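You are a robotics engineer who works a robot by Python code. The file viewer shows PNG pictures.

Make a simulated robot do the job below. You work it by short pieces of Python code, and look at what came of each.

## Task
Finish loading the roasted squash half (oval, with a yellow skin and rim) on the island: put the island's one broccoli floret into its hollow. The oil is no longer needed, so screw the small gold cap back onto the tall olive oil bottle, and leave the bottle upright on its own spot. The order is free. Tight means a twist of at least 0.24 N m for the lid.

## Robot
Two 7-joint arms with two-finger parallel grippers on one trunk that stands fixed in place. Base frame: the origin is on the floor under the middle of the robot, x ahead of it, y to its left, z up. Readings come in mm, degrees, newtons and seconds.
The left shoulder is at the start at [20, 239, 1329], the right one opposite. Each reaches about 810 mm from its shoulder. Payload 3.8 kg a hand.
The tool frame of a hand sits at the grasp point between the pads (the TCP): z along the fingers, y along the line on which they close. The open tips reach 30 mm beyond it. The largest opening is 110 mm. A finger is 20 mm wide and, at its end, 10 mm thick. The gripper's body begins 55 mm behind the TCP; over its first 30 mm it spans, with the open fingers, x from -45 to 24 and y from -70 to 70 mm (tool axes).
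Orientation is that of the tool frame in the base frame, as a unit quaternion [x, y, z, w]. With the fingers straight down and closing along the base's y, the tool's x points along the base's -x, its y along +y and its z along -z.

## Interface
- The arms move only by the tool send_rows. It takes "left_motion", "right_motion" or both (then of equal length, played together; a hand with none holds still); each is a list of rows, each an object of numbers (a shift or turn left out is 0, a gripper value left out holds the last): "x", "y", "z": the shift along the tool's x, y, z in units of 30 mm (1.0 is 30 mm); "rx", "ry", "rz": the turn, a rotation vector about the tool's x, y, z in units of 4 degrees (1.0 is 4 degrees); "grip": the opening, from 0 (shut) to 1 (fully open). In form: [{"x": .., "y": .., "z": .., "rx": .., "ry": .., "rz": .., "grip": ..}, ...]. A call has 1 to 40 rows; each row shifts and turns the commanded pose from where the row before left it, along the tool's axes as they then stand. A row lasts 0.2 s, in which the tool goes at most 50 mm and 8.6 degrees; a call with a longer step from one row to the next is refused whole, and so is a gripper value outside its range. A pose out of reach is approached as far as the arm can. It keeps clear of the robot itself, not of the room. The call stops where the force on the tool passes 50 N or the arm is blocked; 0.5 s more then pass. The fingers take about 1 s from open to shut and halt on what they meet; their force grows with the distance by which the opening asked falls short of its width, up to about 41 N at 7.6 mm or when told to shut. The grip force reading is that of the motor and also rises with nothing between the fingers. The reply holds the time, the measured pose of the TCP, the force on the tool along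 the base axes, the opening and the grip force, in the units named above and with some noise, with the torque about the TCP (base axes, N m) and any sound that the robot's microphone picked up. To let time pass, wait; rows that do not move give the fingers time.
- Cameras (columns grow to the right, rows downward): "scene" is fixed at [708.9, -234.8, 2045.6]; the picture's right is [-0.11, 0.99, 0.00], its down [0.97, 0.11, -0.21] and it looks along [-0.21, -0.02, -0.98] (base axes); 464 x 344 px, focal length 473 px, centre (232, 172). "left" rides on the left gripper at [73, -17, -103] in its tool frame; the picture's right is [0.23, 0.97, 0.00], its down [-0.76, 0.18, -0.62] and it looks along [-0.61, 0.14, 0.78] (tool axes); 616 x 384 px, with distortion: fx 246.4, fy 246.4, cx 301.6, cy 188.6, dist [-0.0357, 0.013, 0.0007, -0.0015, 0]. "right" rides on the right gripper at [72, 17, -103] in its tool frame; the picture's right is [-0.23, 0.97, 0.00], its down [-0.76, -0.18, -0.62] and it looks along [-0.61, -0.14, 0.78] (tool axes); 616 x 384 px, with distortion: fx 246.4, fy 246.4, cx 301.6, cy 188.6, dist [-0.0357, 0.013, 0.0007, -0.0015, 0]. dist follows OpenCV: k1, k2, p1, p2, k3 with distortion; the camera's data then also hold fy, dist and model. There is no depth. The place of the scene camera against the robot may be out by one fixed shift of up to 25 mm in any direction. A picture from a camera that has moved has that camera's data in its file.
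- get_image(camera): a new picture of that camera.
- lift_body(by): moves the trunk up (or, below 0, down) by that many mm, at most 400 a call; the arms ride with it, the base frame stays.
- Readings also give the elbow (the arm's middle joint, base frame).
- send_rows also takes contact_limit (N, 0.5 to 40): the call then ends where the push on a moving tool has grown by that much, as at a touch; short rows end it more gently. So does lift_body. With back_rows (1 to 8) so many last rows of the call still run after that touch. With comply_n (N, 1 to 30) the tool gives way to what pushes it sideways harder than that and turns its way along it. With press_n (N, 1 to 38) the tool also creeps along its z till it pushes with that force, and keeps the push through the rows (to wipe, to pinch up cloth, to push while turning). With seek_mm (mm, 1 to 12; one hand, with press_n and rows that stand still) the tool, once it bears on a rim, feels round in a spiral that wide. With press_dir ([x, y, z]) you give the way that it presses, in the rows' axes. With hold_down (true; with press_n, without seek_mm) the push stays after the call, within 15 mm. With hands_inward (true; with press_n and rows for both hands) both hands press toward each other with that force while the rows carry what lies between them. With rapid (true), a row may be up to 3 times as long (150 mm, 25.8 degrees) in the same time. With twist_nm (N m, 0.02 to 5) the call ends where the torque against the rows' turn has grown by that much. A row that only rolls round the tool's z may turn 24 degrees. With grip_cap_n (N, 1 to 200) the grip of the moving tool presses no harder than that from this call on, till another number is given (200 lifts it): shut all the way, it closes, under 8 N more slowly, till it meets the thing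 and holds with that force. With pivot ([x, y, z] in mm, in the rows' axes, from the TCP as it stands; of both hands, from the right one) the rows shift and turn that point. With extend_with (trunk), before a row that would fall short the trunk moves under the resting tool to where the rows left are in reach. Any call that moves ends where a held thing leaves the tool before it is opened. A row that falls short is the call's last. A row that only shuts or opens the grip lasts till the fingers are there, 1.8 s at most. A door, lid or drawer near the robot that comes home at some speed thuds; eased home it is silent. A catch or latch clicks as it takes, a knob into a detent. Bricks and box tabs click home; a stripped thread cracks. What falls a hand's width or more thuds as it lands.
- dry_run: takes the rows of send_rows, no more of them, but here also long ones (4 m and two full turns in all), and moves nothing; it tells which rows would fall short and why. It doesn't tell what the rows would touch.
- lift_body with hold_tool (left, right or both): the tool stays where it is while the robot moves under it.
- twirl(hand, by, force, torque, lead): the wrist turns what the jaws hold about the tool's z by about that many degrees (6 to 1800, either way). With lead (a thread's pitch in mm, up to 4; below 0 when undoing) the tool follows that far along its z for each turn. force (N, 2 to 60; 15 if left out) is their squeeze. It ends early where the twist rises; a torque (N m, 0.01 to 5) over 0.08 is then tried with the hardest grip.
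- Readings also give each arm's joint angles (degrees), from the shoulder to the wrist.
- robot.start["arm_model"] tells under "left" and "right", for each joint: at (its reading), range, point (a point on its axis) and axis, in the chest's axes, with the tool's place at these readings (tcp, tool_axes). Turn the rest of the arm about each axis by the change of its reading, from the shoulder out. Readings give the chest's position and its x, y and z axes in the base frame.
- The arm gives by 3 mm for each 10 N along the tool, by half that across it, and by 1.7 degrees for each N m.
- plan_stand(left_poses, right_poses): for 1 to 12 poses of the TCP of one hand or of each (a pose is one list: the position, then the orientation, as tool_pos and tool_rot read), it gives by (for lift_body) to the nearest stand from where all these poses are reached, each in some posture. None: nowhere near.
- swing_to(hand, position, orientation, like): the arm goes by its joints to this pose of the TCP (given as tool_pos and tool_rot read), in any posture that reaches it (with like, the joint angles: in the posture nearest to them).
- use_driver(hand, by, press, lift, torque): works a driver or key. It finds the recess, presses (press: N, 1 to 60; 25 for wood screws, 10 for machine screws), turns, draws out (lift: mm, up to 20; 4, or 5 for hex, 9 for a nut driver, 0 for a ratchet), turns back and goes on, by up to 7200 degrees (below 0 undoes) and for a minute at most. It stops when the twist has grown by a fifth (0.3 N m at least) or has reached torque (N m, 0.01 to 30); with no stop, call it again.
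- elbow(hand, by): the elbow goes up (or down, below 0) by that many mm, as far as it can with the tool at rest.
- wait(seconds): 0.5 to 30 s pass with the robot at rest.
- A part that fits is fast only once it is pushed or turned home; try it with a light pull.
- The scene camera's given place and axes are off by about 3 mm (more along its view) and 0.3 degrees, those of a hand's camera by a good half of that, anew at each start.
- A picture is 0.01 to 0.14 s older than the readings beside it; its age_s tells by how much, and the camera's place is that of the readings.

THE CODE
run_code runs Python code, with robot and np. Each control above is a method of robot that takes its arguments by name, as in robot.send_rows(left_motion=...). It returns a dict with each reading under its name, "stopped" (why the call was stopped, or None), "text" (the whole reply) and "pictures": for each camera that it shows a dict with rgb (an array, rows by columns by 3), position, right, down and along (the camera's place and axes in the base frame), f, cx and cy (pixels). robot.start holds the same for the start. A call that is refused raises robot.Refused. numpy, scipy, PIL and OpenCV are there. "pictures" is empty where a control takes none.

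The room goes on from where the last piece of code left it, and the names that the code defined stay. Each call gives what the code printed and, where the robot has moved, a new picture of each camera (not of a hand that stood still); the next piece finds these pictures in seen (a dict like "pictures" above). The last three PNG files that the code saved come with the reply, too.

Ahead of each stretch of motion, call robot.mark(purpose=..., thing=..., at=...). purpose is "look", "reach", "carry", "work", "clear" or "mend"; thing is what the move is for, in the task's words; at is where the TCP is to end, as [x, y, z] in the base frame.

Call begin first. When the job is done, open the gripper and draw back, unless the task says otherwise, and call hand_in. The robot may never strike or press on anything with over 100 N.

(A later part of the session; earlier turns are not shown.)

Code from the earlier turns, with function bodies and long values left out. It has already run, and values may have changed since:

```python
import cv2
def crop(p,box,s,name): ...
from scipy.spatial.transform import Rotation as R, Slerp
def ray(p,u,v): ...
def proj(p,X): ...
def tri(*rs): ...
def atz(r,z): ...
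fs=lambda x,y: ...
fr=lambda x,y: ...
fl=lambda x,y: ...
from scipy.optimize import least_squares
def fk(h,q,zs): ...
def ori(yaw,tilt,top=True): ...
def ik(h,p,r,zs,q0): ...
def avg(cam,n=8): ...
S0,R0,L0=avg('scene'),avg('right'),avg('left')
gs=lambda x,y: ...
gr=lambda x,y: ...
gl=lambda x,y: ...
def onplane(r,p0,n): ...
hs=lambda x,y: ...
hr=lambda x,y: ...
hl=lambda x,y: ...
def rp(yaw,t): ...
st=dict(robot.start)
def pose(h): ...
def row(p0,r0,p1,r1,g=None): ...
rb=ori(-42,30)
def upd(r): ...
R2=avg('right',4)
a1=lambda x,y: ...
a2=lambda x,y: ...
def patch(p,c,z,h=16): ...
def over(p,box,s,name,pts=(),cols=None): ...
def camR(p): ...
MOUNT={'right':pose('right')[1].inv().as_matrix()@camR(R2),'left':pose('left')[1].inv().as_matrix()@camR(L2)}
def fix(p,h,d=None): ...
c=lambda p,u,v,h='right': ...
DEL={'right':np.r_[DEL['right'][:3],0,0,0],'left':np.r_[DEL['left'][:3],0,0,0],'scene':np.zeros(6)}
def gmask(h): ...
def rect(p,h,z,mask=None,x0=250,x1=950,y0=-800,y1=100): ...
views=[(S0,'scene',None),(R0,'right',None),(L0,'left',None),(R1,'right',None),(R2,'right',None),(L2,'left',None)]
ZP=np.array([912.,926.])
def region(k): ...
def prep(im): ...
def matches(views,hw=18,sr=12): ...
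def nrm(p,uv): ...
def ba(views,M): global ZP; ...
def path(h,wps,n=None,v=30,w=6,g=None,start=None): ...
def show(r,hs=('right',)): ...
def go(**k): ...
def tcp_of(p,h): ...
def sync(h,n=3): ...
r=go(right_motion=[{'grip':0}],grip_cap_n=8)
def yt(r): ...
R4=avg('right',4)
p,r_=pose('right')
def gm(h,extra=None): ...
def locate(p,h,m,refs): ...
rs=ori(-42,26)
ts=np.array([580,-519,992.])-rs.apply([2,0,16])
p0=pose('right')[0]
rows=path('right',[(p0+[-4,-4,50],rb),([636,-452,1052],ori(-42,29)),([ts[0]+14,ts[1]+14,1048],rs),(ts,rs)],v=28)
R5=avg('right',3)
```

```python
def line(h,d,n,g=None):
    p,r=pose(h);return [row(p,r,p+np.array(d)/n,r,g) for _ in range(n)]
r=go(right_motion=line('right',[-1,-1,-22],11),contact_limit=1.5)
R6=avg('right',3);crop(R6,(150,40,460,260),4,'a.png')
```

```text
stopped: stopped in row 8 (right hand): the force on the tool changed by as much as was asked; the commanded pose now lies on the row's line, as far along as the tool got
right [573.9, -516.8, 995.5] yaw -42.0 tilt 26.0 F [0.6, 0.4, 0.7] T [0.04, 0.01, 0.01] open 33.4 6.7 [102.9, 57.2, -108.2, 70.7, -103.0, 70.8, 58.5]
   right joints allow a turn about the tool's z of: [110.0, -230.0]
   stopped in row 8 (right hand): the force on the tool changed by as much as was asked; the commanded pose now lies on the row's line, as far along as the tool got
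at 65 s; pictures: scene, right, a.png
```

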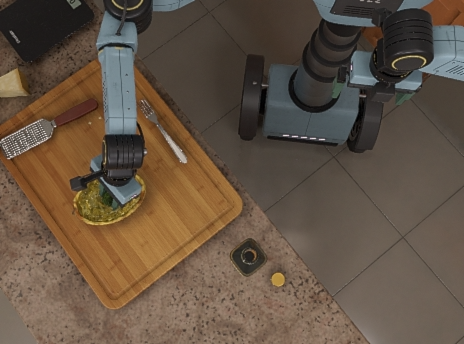

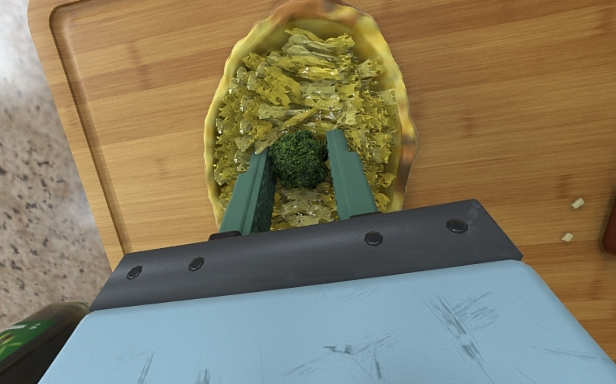

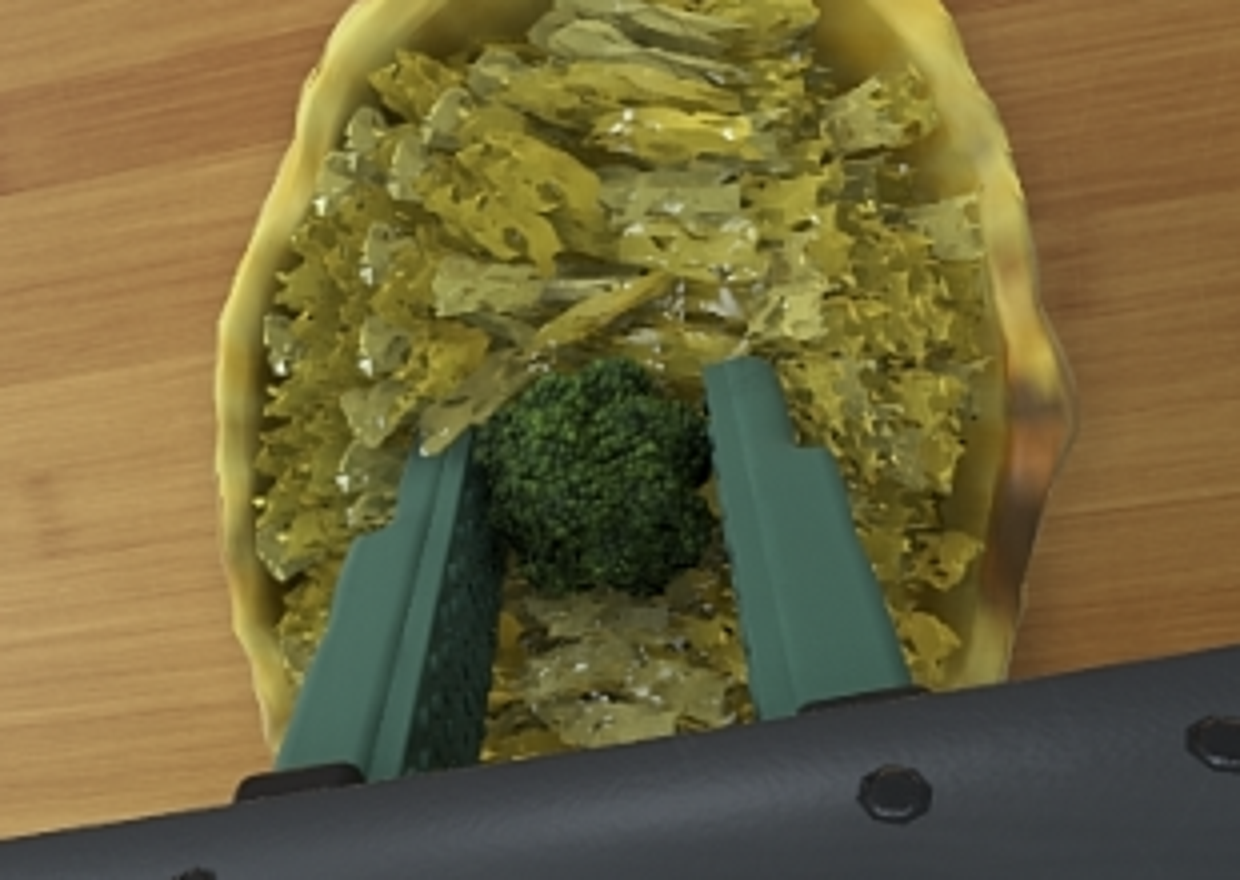

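```python
p,r_=pose('right');d=-r_.apply([0,0,55])+r_.apply([-6,0,0])
robot.mark(purpose='clear',thing='broccoli floret',at=(p+d).round(1).tolist())
rows=[{'grip':0.39}]+path('right',[(p+r_.apply([-3,0,-12]),r_),(p+d,r_)],v=11)
r=go(right_motion=rows)
R7=avg('right',3);crop(R7,(150,10,460,240),4,'a.png')
```

```text
stopped: None
right [551.9, -496.9, 1042.0] yaw -42.0 tilt 26.0 F [0.0, -0.6, -1.1] T [0.0, 0.02, 0.04] open 43.3 0.0 [108.6, 60.1, -106.4, 79.1, -103.7, 78.7, 61.5]
   right joints allow a turn about the tool's z of: [110.0, -230.0]
at 67 s; pictures: scene, right, a.png
```

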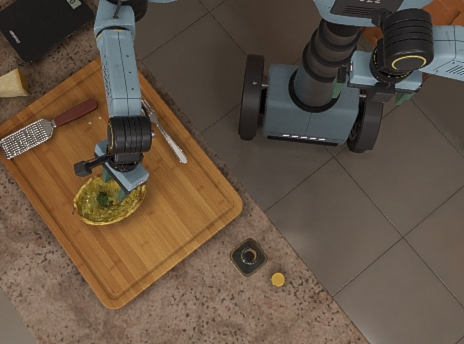

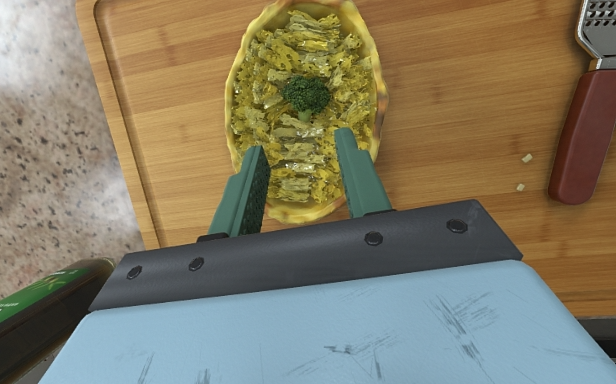

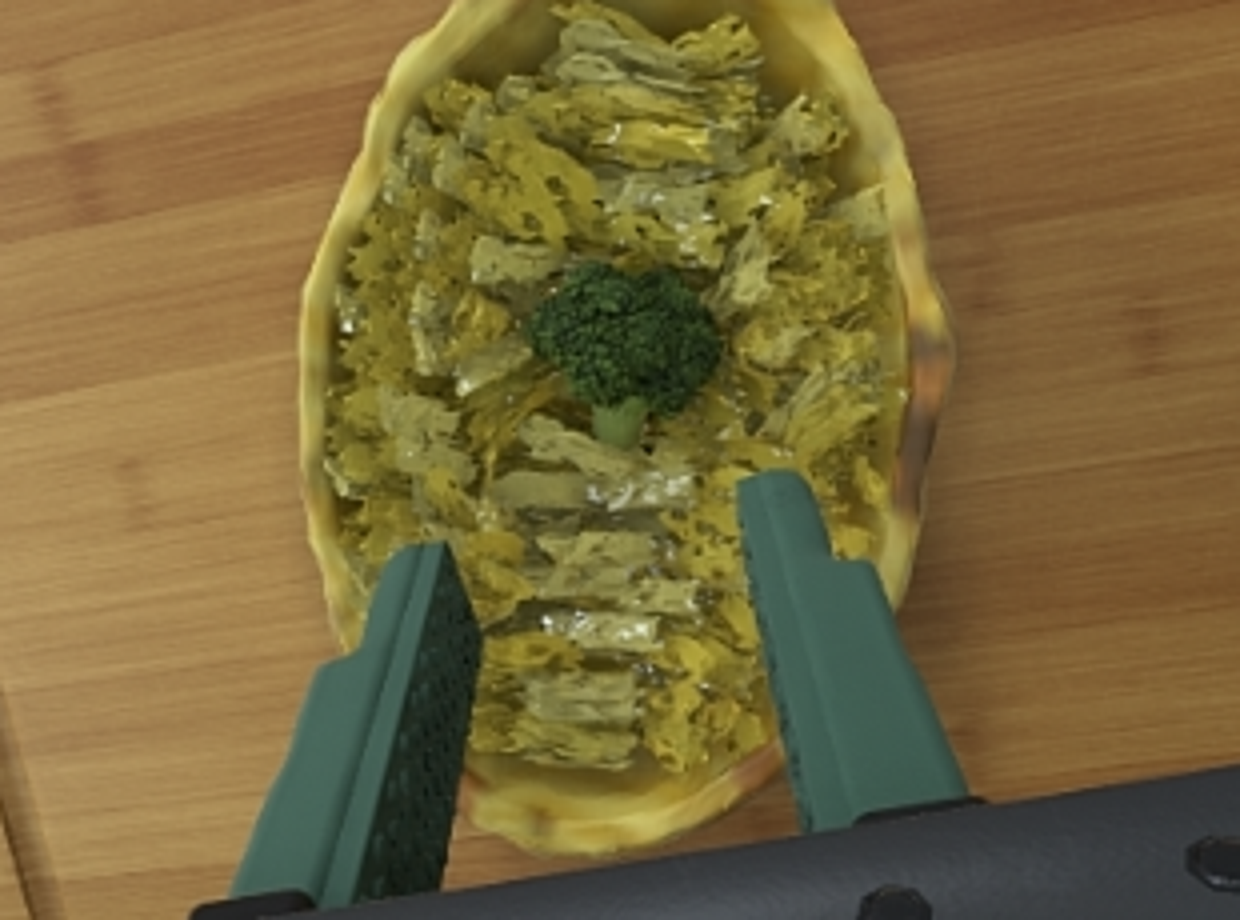

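```python
S0f=fix(S0,'scene')
cs=np.array([atz(ray(S0f,220+x/12-.5,228+y/12-.5),1100) for x,y in [(360,120),(565,360),(325,585),(122,325)]]);print(cs,cs.mean(0))
print('neck',[atz(ray(S0f,220+358/12-.5,228+335/12-.5),z) for z in (1150,1180,1200)])
BT=np.array([676,-198.]);BYAW=-42
def handpts():
    g=lambda a,b,c_:np.stack(np.meshgrid(np.linspace(*a,8),np.linspace(*b,15),np.linspace(*c_,8)),-1).reshape(-1,3)
    return np.vstack([g((-45,24),(-70,70),(-135,-55)),g((-10,10),(-40,40),(-55,30)),g((24,100),(-5,45),(-150,-90)),g((-55,55),(-55,55),(-245,-135))])
HP=handpts()
def clr(p,r,top=1200):
    X=p+r.apply(HP);q=abs(R.from_euler('z',-BYAW,degrees=True).apply(X-[*BT,0])[:,:2])-20
    d=np.linalg.norm(np.maximum(q,0),axis=1)-10
    return float(np.hypot(np.maximum(d,0),np.maximum(X[:,2]-top,0)).min())
CAP=np.array([714.8,-119.7,925])
def capgrasp(yaw,t,ahead=16,z=936):
    return np.array([CAP[0]-ahead*np.cos(np.radians(yaw)),CAP[1]-ahead*np.sin(np.radians(yaw)),z]),ori(yaw,t)
for yaw in (-20,-26,-32,-38):
    p,r_=capgrasp(yaw,50);print(yaw,clr(p,r_),np.linalg.norm(p-r_.apply([0,0,190])-[20,-238,1149]))
pg,rg=capgrasp(-30,50);pp=pg-rg.apply([0,0,60])+[0,0,25]
rows=path('right',[([525,-400,1065],ori(-40,32)),([525,-230,1055],ori(-35,44)),([585,-105,1030],rg),(pp,rg)],v=36)
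print(len(rows),[round(clr(a,b)) for a,b in zip(*path.last)],pp)
LW=(np.array([450,150,1160.]),ori(-42,90))
lrows=path('left',[LW],n=len(rows))
for a in rows:a['grip']=0.48
print(max(np.linalg.norm([a['rx'],a['ry'],a['rz']])*4 for a in lrows))
print(robot.dry_run(right_motion=rows+[row(pp,rg,pg,rg)],left_motion=lrows+[{}])['text'])
```

```text
[[ 641.9 -199.1 1100. ]
 [ 676.7 -161.9 1100. ]
 [ 716.6 -196.8 1100. ]
 [ 679.3 -234.1 1100. ]] [ 678.625 -197.975 1100.   ]
neck [array([ 678.4, -197.2, 1150. ]), array([ 679.6, -198.1, 1180. ]), array([ 680.4, -198.7, 1200. ])]
-20 5.812643395065178 577.2526454433496
-26 8.772492163432453 588.2895607205622
-32 12.869283140151573 600.8124791284396
-38 14.247202704252096 614.5978774169091
16 [205, 198, 188, 174, 155, 130, 104, 88, 76, 66, 68, 73, 67, 58, 45, 30, 23] [661.13875665 -88.71866671 999.56725658]
11.963819334246113
every row is in reach
at 71 s; pictures: scene
```

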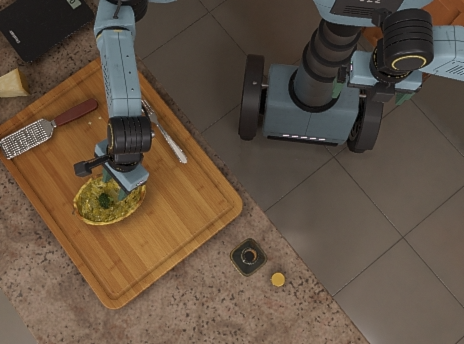

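```python
BT=np.array([678.5,-198.])
pg,rg=capgrasp(-32,50);pp=pg-rg.apply([0,0,66])+[0,0,15]
rows=path('right',[([525,-400,1065],ori(-40,32)),([525,-230,1055],ori(-35,44)),([580,-105,1028],rg),(pp,rg)],n=24,g=0.48)
print([round(clr(a,b)) for a,b in zip(*path.last)],pp)
LW=(np.array([460,150,1150.]),ori(-42,90))
lrows=path('left',[LW],n=24)
rl=ori(-42,85);pl=np.array([*BT,1025])-rl.apply([0,0,10])
t1=robot.dry_run(left_motion=lrows+[row(*LW,pl-rl.apply([0,0,100]),rl),{'z':100/30}])['text'];print(t1)
t2=robot.dry_run(right_motion=rows+[row(pp,rg,pg,rg)],left_motion=lrows+[{}])['text'];print(t2)
if t1==t2=='every row is in reach':
    robot.mark(purpose='reach',thing='small gold cap',at=pg.round(1).tolist())
    go(right_motion=rows,left_motion=lrows)
    R8=avg('right',4);L8=avg('left',6);S8=avg('scene',4)
    crop(S8,(200,180,360,320),7,'a.png')
    over(fix(R8,'right'),(200,30,460,200),5,'b.png',[[CAP]])
    crop(L8,(280,0,500,200),5,'c.png')
```

```text
[207, 202, 197, 190, 181, 170, 156, 139, 122, 106, 94, 89, 77, 70, 67, 71, 76, 77, 73, 67, 61, 52, 43, 34, 29] [658.35482338 -84.42913907 993.42398224]
every row is in reach
every row is in reach
stopped: None
left [460.5, 150.3, 1149.3] yaw -41.9 tilt 89.8 F [-0.4, 0.0, -0.3] T [-0.03, 0.0, 0.0] open 109.8 0.0 [52.6, 63.7, -47.1, 133.3, -148.2, 26.5, 49.5]
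right [658.2, -81.5, 994.6] yaw -32.0 tilt 49.9 F [0.8, -0.6, -0.2] T [0.01, -0.01, -0.03] open 52.3 0.0 [96.2, 2.9, -108.8, 60.2, -126.1, 79.0, 97.9]
   left joints allow a turn about the tool's z of: [240.0, -200.0]
   right joints allow a turn about the tool's z of: [90.0, -270.0]
at 80 s; pictures: scene, right, left, a.png, b.png, c.png
```

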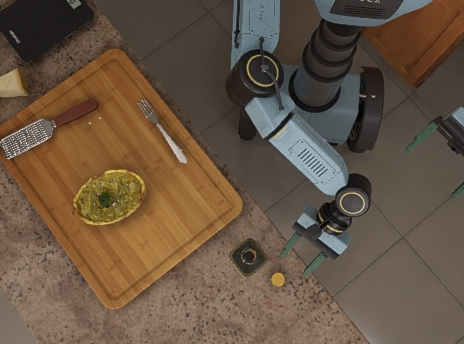

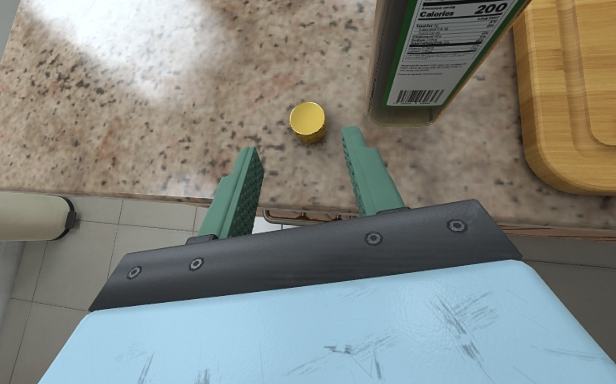

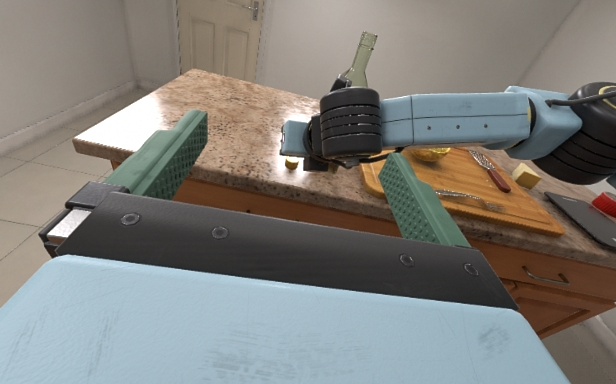

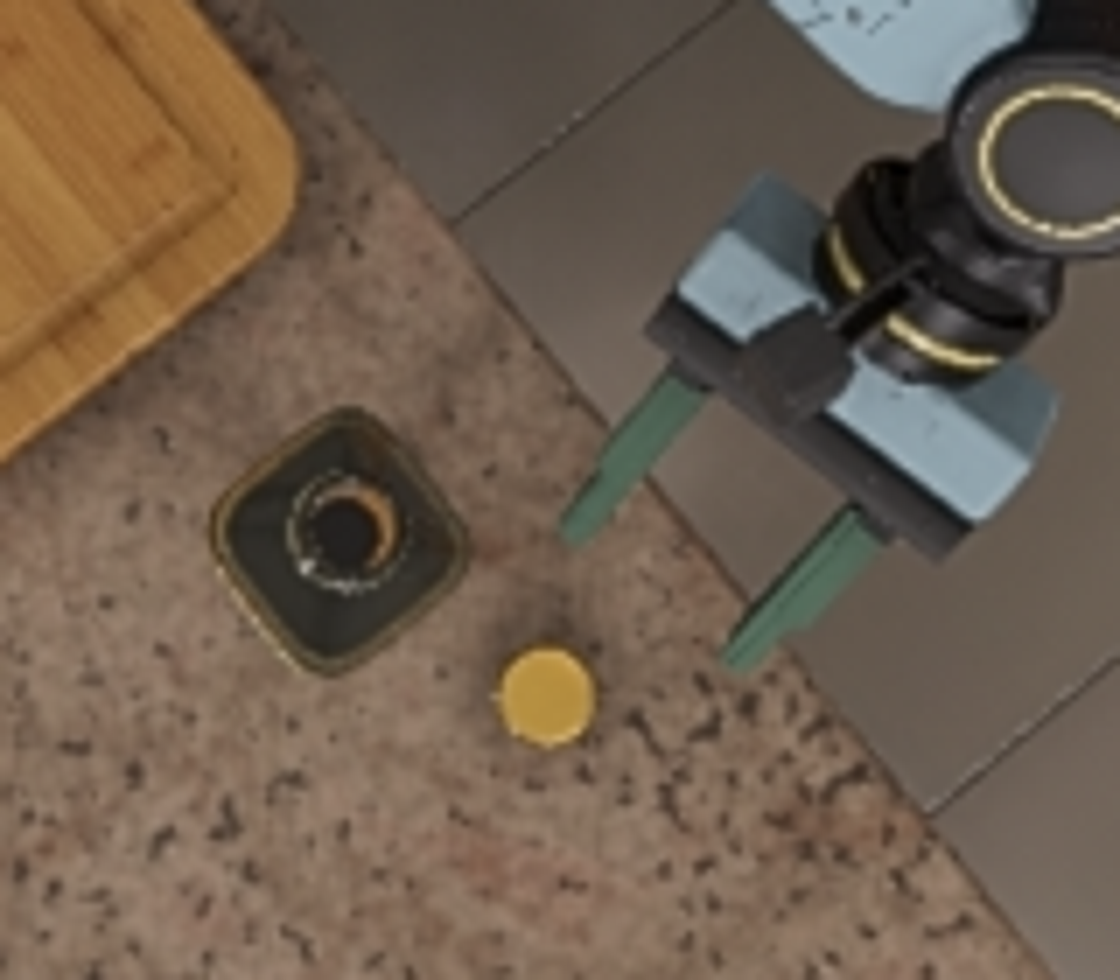

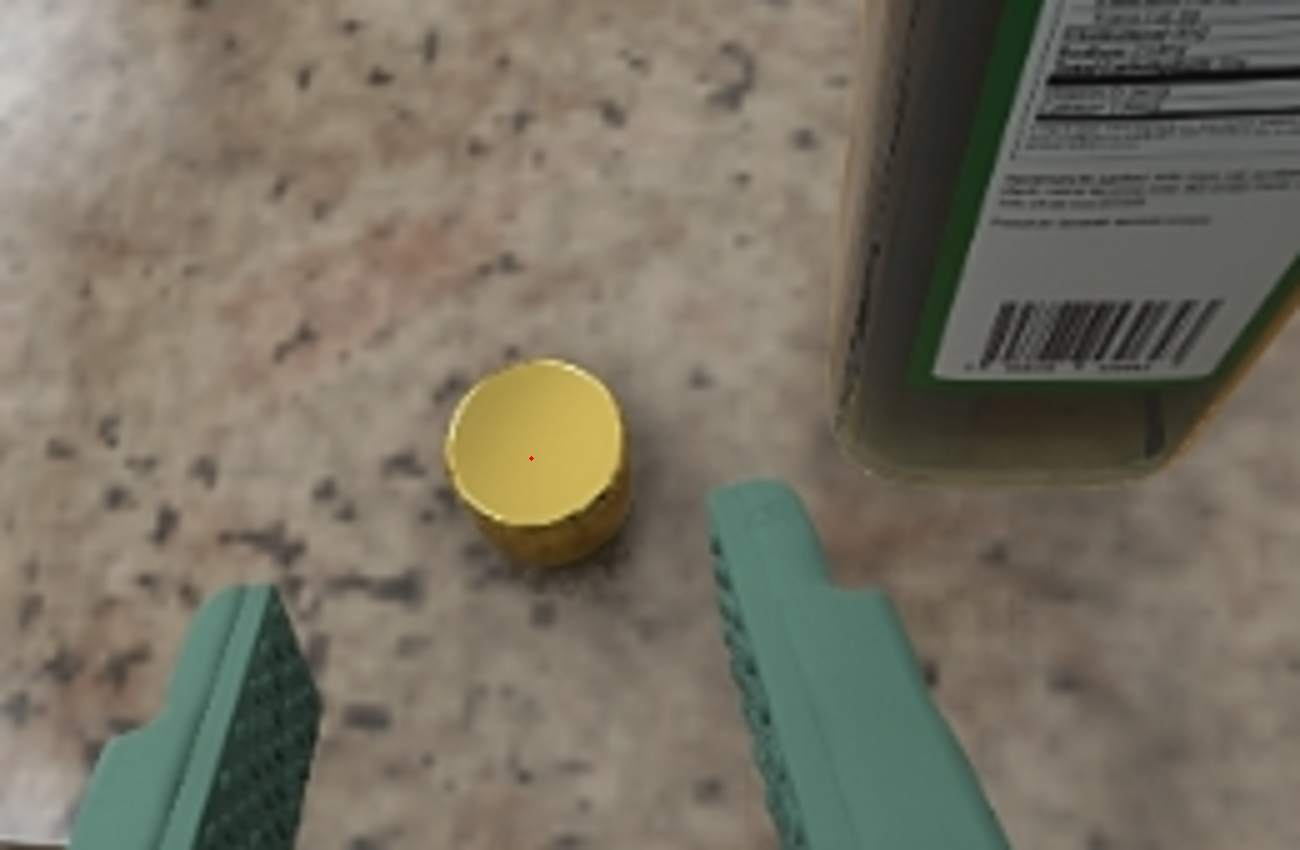

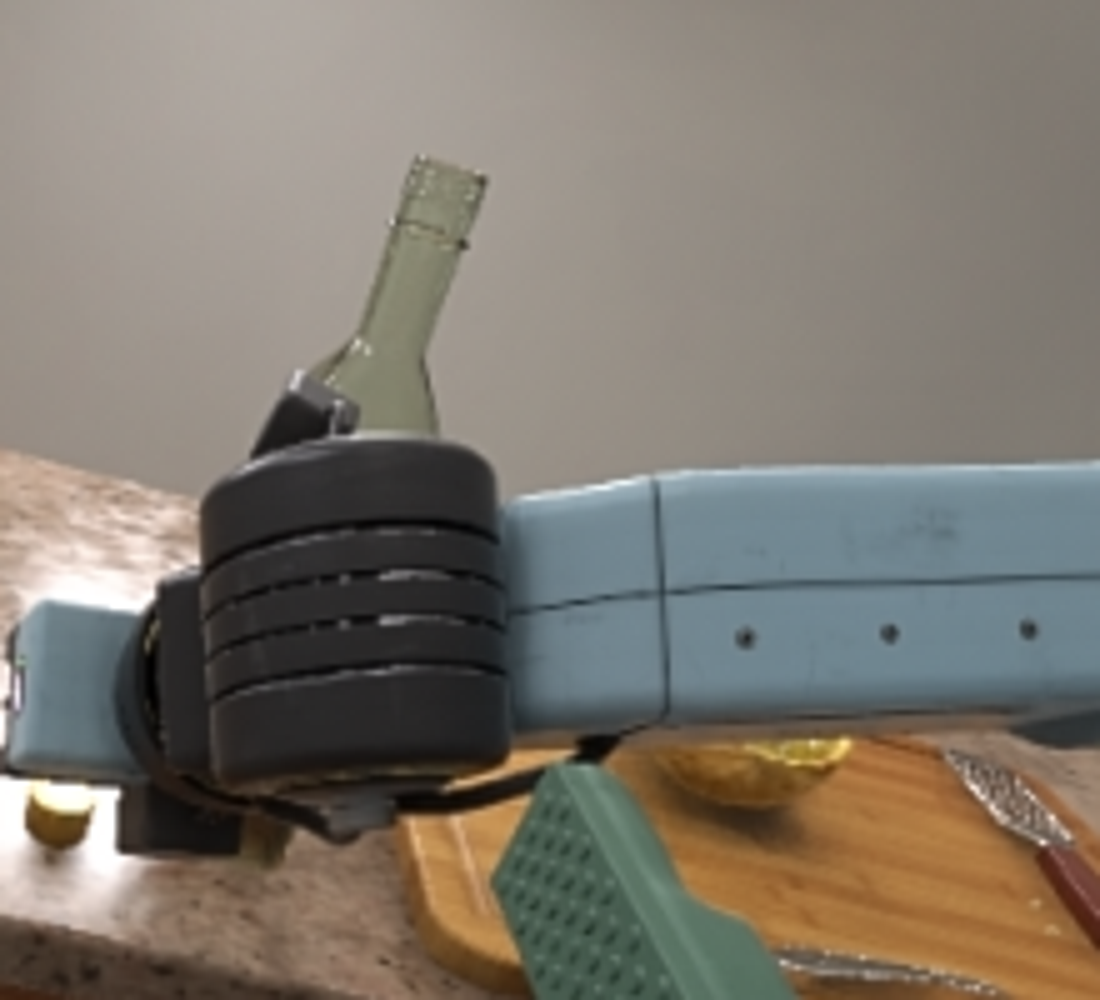

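```python
mL=gmask('left');cv2.fillPoly(mL,[np.array([(275,115),(320,80),(360,25),(385,30),(380,85),(616,70),(616,190),(530,170),(500,150),(400,155),(340,178),(278,175)])],0)
mR=gm('right');cv2.fillPoly(mR,[np.array([(370,0),(540,0),(440,130),(362,130)])],0);cv2.circle(mR,(307,122),24,0,-1)
views+= [(R8,'right',mR),(L8,'left',mL),(R4,'right',gm('right')),(R7,'right',gm('right'))]
M=matches(views);ba(views,M)
S0f=fix(S0,'scene');R8f=fix(R8,'right');L8f=fix(L8,'left')
def px(box,s,x,y):return box[0]+x/s-.5,box[1]+y/s-.5
X=tri(ray(S0f,220+699/12-.5,228+620/12-.5),ray(R8f,*px((200,30),5,536,443)));print('cap',X)
print(tri(ray(S0f,220+699/12-.5,228+620/12-.5),ray(R8f,*px((200,30),5,536,443)),c(R0,345+608/12-.5,155+341/12-.5),c(L0,165+841/12-.5,135+438/12-.5,'left')))
N=tri(ray(S0f,220+358/12-.5,228+335/12-.5),ray(L8f,*px((280,0),5,453,167)));print('neck',N)
def ring(cx,rad,n=24):
    a=np.linspace(0,2*np.pi,n,endpoint=False);return np.array(cx)+rad*np.c_[np.cos(a),np.sin(a),0*a]
nn=L8f['position']-N[0];nn[2]=0
for q in [(417,155),(488,178),(390,222),(467,245),(362,335),(426,355)]:print(onplane(ray(L8f,*px((280,0),5,*q)),N[0],nn))
crop(L8,(345,20,395,80),16,'a.png')
crop(L8,(275,145,315,180),20,'b.png')
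cc=atz(ray(R8f,*px((200,30),5,536,443)),928);print(cc)
over(R8f,(280,92,336,150),16,'c.png',[ring(cc,15.5),ring([*cc[:2],ZP[0]],15.5)])
print(tcp_of(R8,'right')[0],yt(tcp_of(R8,'right')[1]),yt(pose('right')[1]))
```

```text
1220 med 0.0906829588997482 {'right': array([ 3.2 ,  3.11, -0.36, -0.07,  0.05, -0.1 ]), 'left': array([-1.96,  2.02,  1.76, -0.21, -0.03,  0.06]), 'scene': array([ 1.59, 14.5 , -9.13, -0.32, -0.35,  0.04])} [909.06117042 929.00396546]
cap (array([ 715.1, -121.5,  928. ]), [0.3, 0.3])
(array([ 714.2, -120.7,  927.3]), [1.1, 1.4, 4.5, 2.2])
neck (array([ 678.6, -199. , 1196.1]), [1.0, 1.0])
[ 688.8 -192.2 1196.4]
[ 667.3 -206.6 1196.1]
[ 690.2 -191.3 1174.7]
[ 666.4 -207.2 1175. ]
[ 687.5 -193.  1136.9]
[ 666.7 -207.  1137. ]
[ 714.9 -121.8  928. ]
[658.95309099 -82.71325348 995.72742999] [-31.63  49.99  -0.28] [-31.95  49.91  -0.25]
at 80 s; pictures: a.png, b.png, c.png
```

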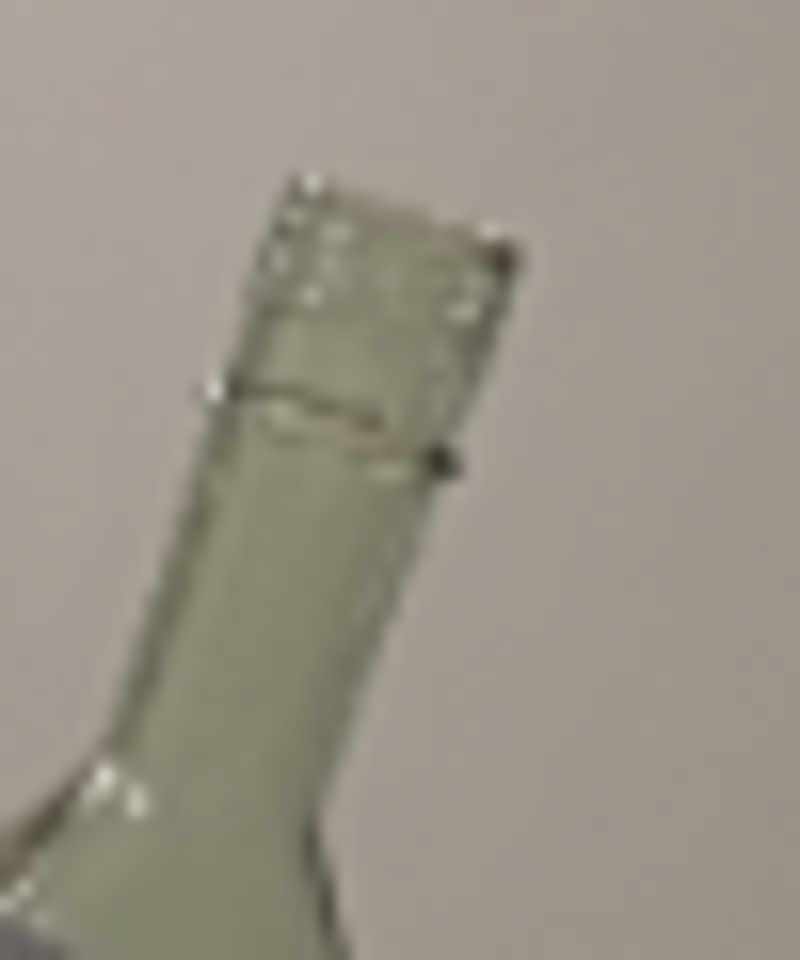

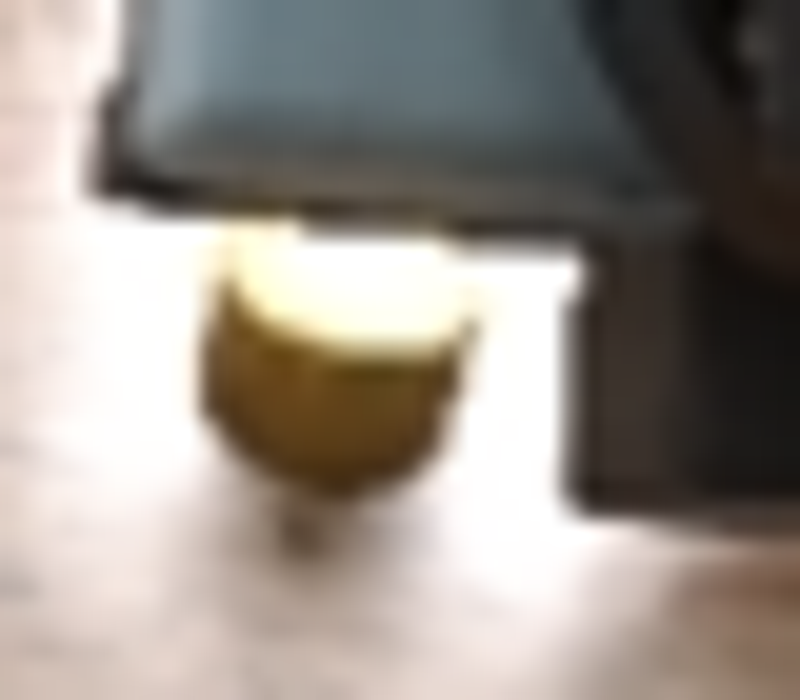

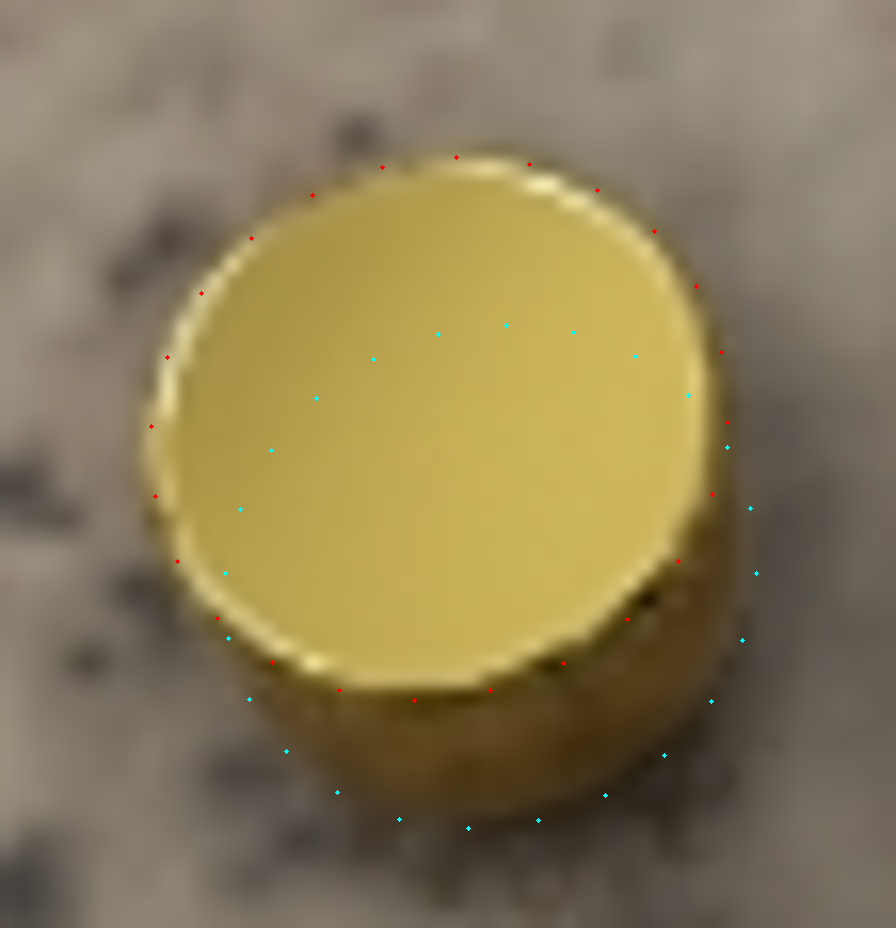

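```python
CAP=np.array([715,-121.7,927.5]);NECK=np.array([678.6,-199,1196.])
sync('right')
pg,rg=capgrasp(-32,50,15,939.5)
rows=path('right',[(pg,rg)],v=14)
go(right_motion=rows)
R9=sync('right',4);R9f=fix(R9,'right');print(pose('right')[0],yt(pose('right')[1]),pg)
over(R9f,(220,100,390,220),7,'a.png',[ring(CAP,15.5),ring([*CAP[:2],ZP[0]],15.5)])
S9=avg('scene',3);crop(S9,(220,215,330,310),9,'b.png')
```

```text
stopped: None
right [699.1, -114.0, 937.9] yaw -31.8 tilt 50.2 F [0.2, 0.5, -0.5] T [-0.02, -0.01, 0.0] open 52.3 0.2 [88.4, -0.4, -110.7, 43.2, -128.4, 68.2, 91.9]
   right joints allow a turn about the tool's z of: [90.0, -270.0]
[ 699.7342342  -115.11608667  938.18348184] [-3.200e+01  5.031e+01  1.000e-02] [ 702.27927856 -113.75121104  939.5       ]
at 86 s; pictures: scene, right, left, a.png, b.png
```

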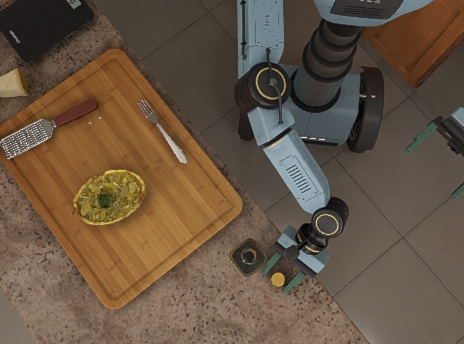

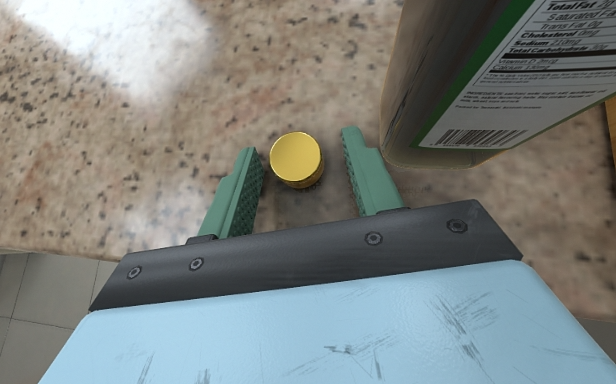

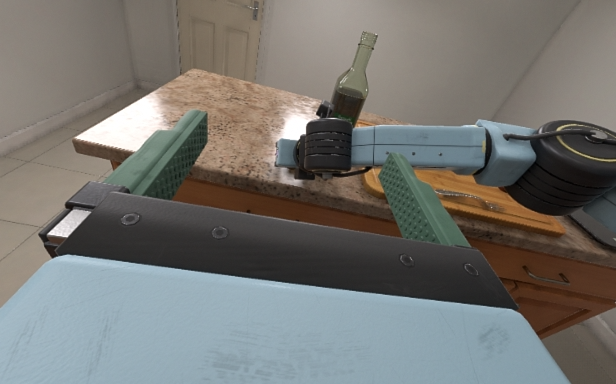

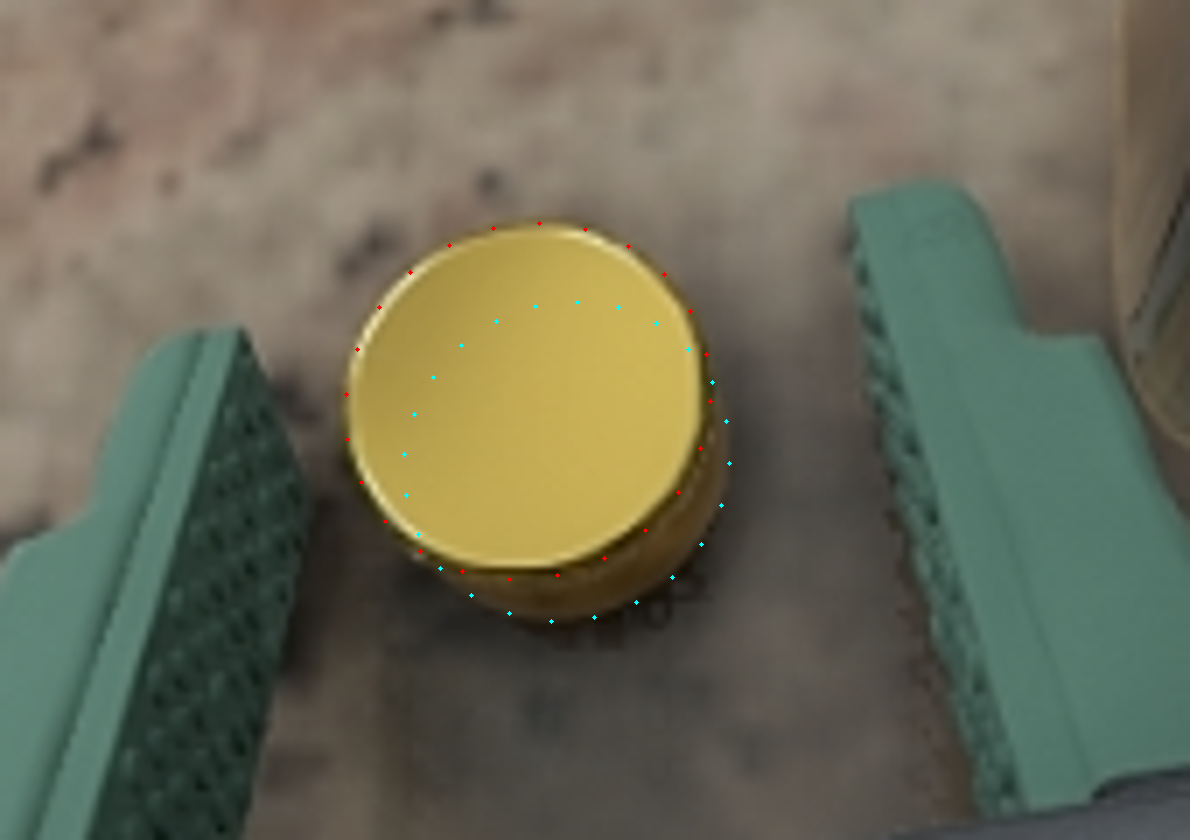

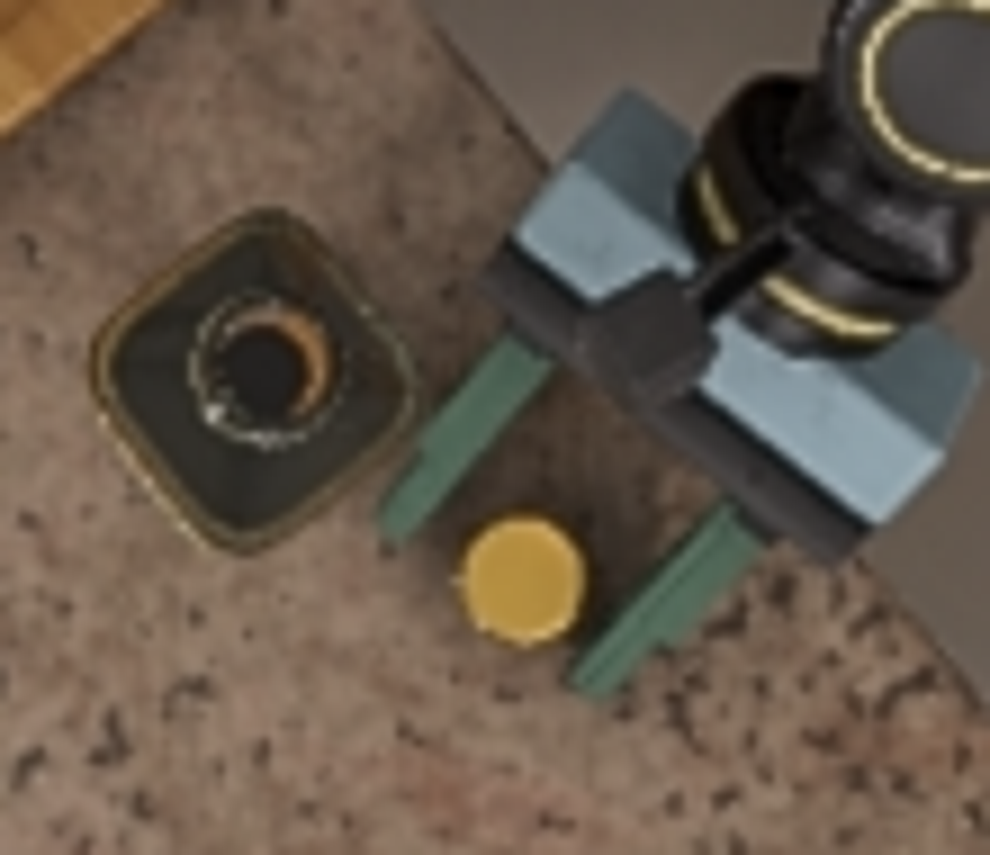

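```python
r=go(right_motion=[{'grip':0}],grip_cap_n=25)
R10=sync('right',4);R10f=fix(R10,'right');print(pose('right')[0],yt(pose('right')[1]))
def capedge(p,c0=(301,156)):
    im=p['rgb'].astype(np.float32);g=cv2.GaussianBlur((im[...,0]+im[...,1])/2-0.6*im[...,2],(0,0),.6);pts=[]
    for a in np.linspace(0,2*np.pi,48,endpoint=False):
        rr=np.arange(16,34,.2);u=(c0[0]+rr*np.cos(a)).astype(np.float32);v=(c0[1]+rr*np.sin(a)).astype(np.float32)
        s=cv2.remap(g,u[None],v[None],cv2.INTER_CUBIC)[0];k=np.argmin(s[4:]-s[:-4])+2;pts.append((u[k],v[k]))
    return np.array(pts,float)
def fitring(pf,uv,z=None,rad=None):
    d=nrm(pf,uv)@camR(pf).T;o=pf['position']
    def f(x):
        zz,ra=(z,x[2]) if z is not None else (x[2],rad)
        X=o+d*((zz-o[2])/d[:,2])[:,None];return np.linalg.norm(X[:,:2]-x[:2],axis=1)-ra
    z0=z if z is not None else o[2]-130;X=(o+d*((z0-o[2])/d[:,2])[:,None]).mean(0)
    s=least_squares(f,[X[0],X[1],15 if z is not None else z0],loss='cauchy',f_scale=.2);return s.x.round(2),round(float(np.median(abs(s.fun))),2)
print(fitring(R9f,capedge(R9,(295,156)),z=927.5),fitring(R10f,capedge(R10),z=927.5))
cc=fitring(R10f,capedge(R10),z=927.5)[0];CR=cc[2];cc=np.array([cc[0],cc[1],927.5])
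over(R10f,(220,100,390,220),7,'a.png',[ring(cc,15.5),ring([*cc[:2],909.5],15.5)])
p,r_=pose('right');CT=r_.inv().apply(cc-p);CAX=r_.inv().apply([0,0,1]);print(CT,CAX)
```

```text
stopped: None
right [699.2, -114.5, 937.9] yaw -32.1 tilt 49.9 F [-0.9, -0.2, -0.1] T [0.0, 0.01, 0.0] open 31.6 24.7 [88.4, -0.5, -110.5, 42.9, -128.1, 68.3, 91.2]
   right joints allow a turn about the tool's z of: [90.0, -270.0]
[ 699.62329963 -115.93033091  936.61997794] [-32.22  49.92   0.37]
(array([ 715.49, -121.63,   15.07]), 0.1) (array([ 713.07, -124.44,   14.88]), 0.09)
[ 3.26752899  0.0580684  18.04777268] [ 0.76510953  0.00649397 -0.64386741]
at 91 s; pictures: scene, right, a.png
```

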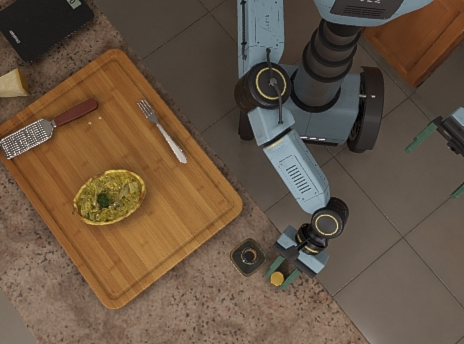

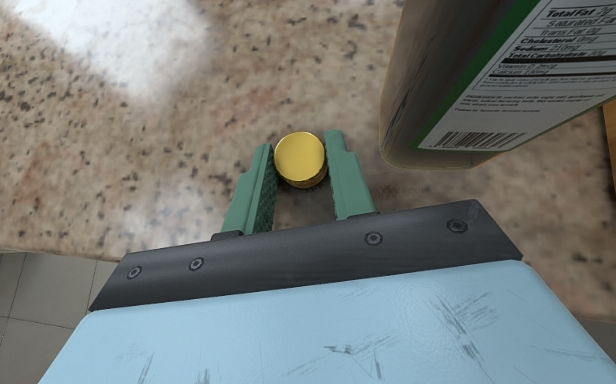

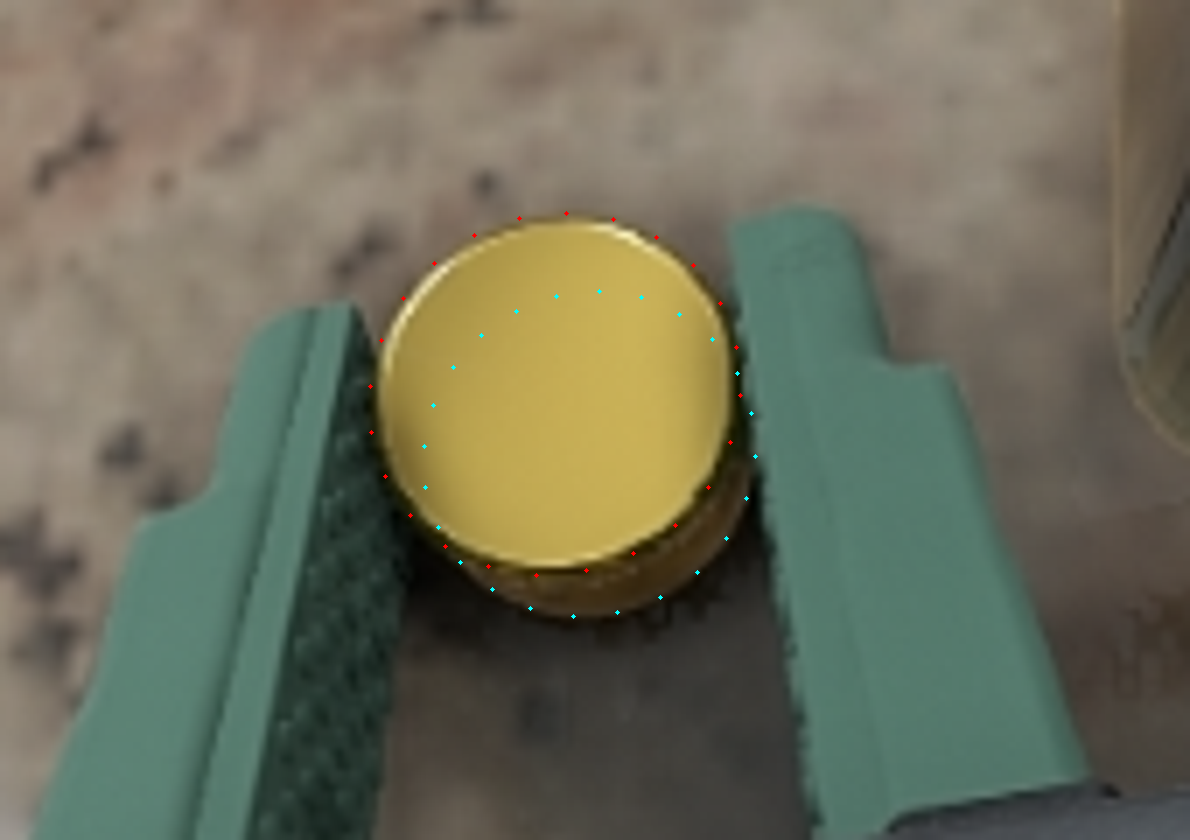

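```python
st['right_tool_pos']=np.array([699.5,-115,937.7]);st['right_tool_rot']=ori(-32,50).as_quat()
CT=np.array([2.7,0,18.6]);CAX=np.array([0.766,0,-0.643])
def cappose(top,yaw,t=50):
    r=ori(yaw,t);return np.array(top,float)-r.apply(CT),r
u=lambda a:np.array([np.cos(np.radians(a)),np.sin(np.radians(a)),0])
Y0=52
HOV=cappose(NECK+[0,0,18+10]-36*u(Y0),Y0)
rr=path('right',[([686,-103,990],ori(-32,50)),([636,-108,1140],ori(-18,50)),([608,-185,1232],ori(20,50)),HOV],n=22)
print([round(clr(a,b,1196)) for a,b in zip(*path.last)]);PR=path.last
rl=ori(-43,85);pl=np.array([678.3,-198.3,1030])-rl.apply([0,0,8]);plp=pl-rl.apply([0,0,85])
st['left_tool_pos']=LW[0];st['left_tool_rot']=LW[1].as_quat()
ll=[{} for _ in range(8)]+path('left',[(plp-rl.apply([0,0,60])+[5,10,12],rl),(plp,rl)],n=14);PL=path.last
from scipy.spatial import cKDTree
HPL=HP*[1,-1,1]
def hh(a,b):return round(float(cKDTree(a[0]+a[1].apply(HP)).query(b[0]+b[1].apply(HPL))[0].min()))
print([hh((PR[0][i],PR[1][i]),(PL[0][max(0,i-8)],PL[1][max(0,i-8)])) for i in range(23)])
seq=[HOV,cappose(NECK+[0,0,24],Y0)]+[cappose(NECK+[0,0,5],y) for y in (52,40,20,0,-20,-35,-42,-48,-54)]
print([hh(s,(pl,rl)) for s in seq])
ex=[row(*a,*b) for a,b in zip(seq,seq[1:])]
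print(robot.dry_run(right_motion=rr+ex,left_motion=ll+[{'z':85/30}]+[{}]*(len(ex)-1))['text'])
```

```text
[8, 10, 12, 12, 9, 7, 8, 11, 16, 19, 17, 12, 5, 3, 9, 12, 13, 13, 13, 13, 13, 12, 12]
[130, 118, 103, 88, 76, 68, 68, 83, 103, 114, 124, 135, 142, 151, 161, 169, 163, 158, 157, 158, 159, 160, 154]
[93, 82, 68, 68, 71, 72, 72, 73, 74, 74, 73]
every row is in reach
at 94 s; pictures: scene
```

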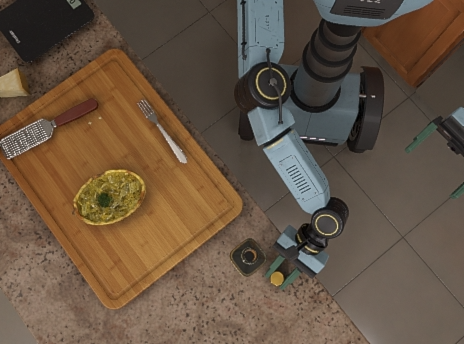

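```python
rr=path('right',[([682,-99,988],ori(-32,50)),([626,-100,1135],ori(-17,50)),([598,-180,1232],ori(20,50)),HOV],n=22);PR=path.last
print([round(clr(a,b,1196)) for a,b in zip(*PR)])
print([hh((PR[0][i],PR[1][i]),(PL[0][max(0,i-8)],PL[1][max(0,i-8)])) for i in range(23)])
t=robot.dry_run(right_motion=rr,left_motion=ll)['text'];print(t)
if t=='every row is in reach':
    robot.mark(purpose='carry',thing='small gold cap',at=cappose(NECK+[0,0,8],Y0)[0].round(1).tolist())
    go(right_motion=rr,left_motion=ll)
    R11=avg('right',4);L11=avg('left',4);S11=avg('scene',4)
    R11f=fix(R11,'right');L11f=fix(L11,'left')
    over(R11f,(220,50,390,210),6,'a.png',[ring(NECK,13)])
    sq=lambda z:np.array([678.3,-198.3,z])+R.from_euler('z',-43,degrees=True).apply([[a,b,0] for a,b in [(-29.5,0),(-29.5,18),(-29.5,-18),(-20,29.5),(-20,-29.5)]])
    over(L11f,(140,0,480,230),4,'b.png',[np.vstack([sq(z) for z in(909,950,1000,1030,1060,1090)])])
    crop(S11,(170,180,310,300),8,'c.png')
```

```text
[8, 11, 13, 14, 12, 12, 15, 20, 27, 31, 30, 25, 17, 13, 16, 18, 18, 16, 15, 14, 13, 13, 12]
[130, 117, 101, 85, 71, 61, 60, 75, 94, 103, 112, 123, 132, 144, 158, 164, 157, 154, 154, 156, 159, 159, 154]
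every row is in reach
stopped: stopped in row 7 (right hand): the held thing left the tool; the commanded pose is now the measured one
left [460.4, 150.8, 1149.2] yaw -42.1 tilt 89.7 F [0.1, 0.3, 0.8] T [-0.01, -0.02, -0.01] open 109.8 0.1 [53.0, 63.6, -47.2, 133.2, -147.9, 26.7, 49.3]
right [649.7, -97.9, 1074.8] yaw -23.6 tilt 49.8 F [-0.5, 0.2, -0.6] T [0.01, -0.01, -0.02] open 0.0 0.1 [105.2, 11.4, -105.8, 71.9, -122.1, 78.6, 89.6]
   left joints allow a turn about the tool's z of: [240.0, -200.0]
   right joints allow a turn about the tool's z of: [100.0, -270.0]
   stopped in row 7 (right hand): the held thing left the tool; the commanded pose is now the measured one
at 100 s; pictures: scene, right, a.png, b.png, c.png
```

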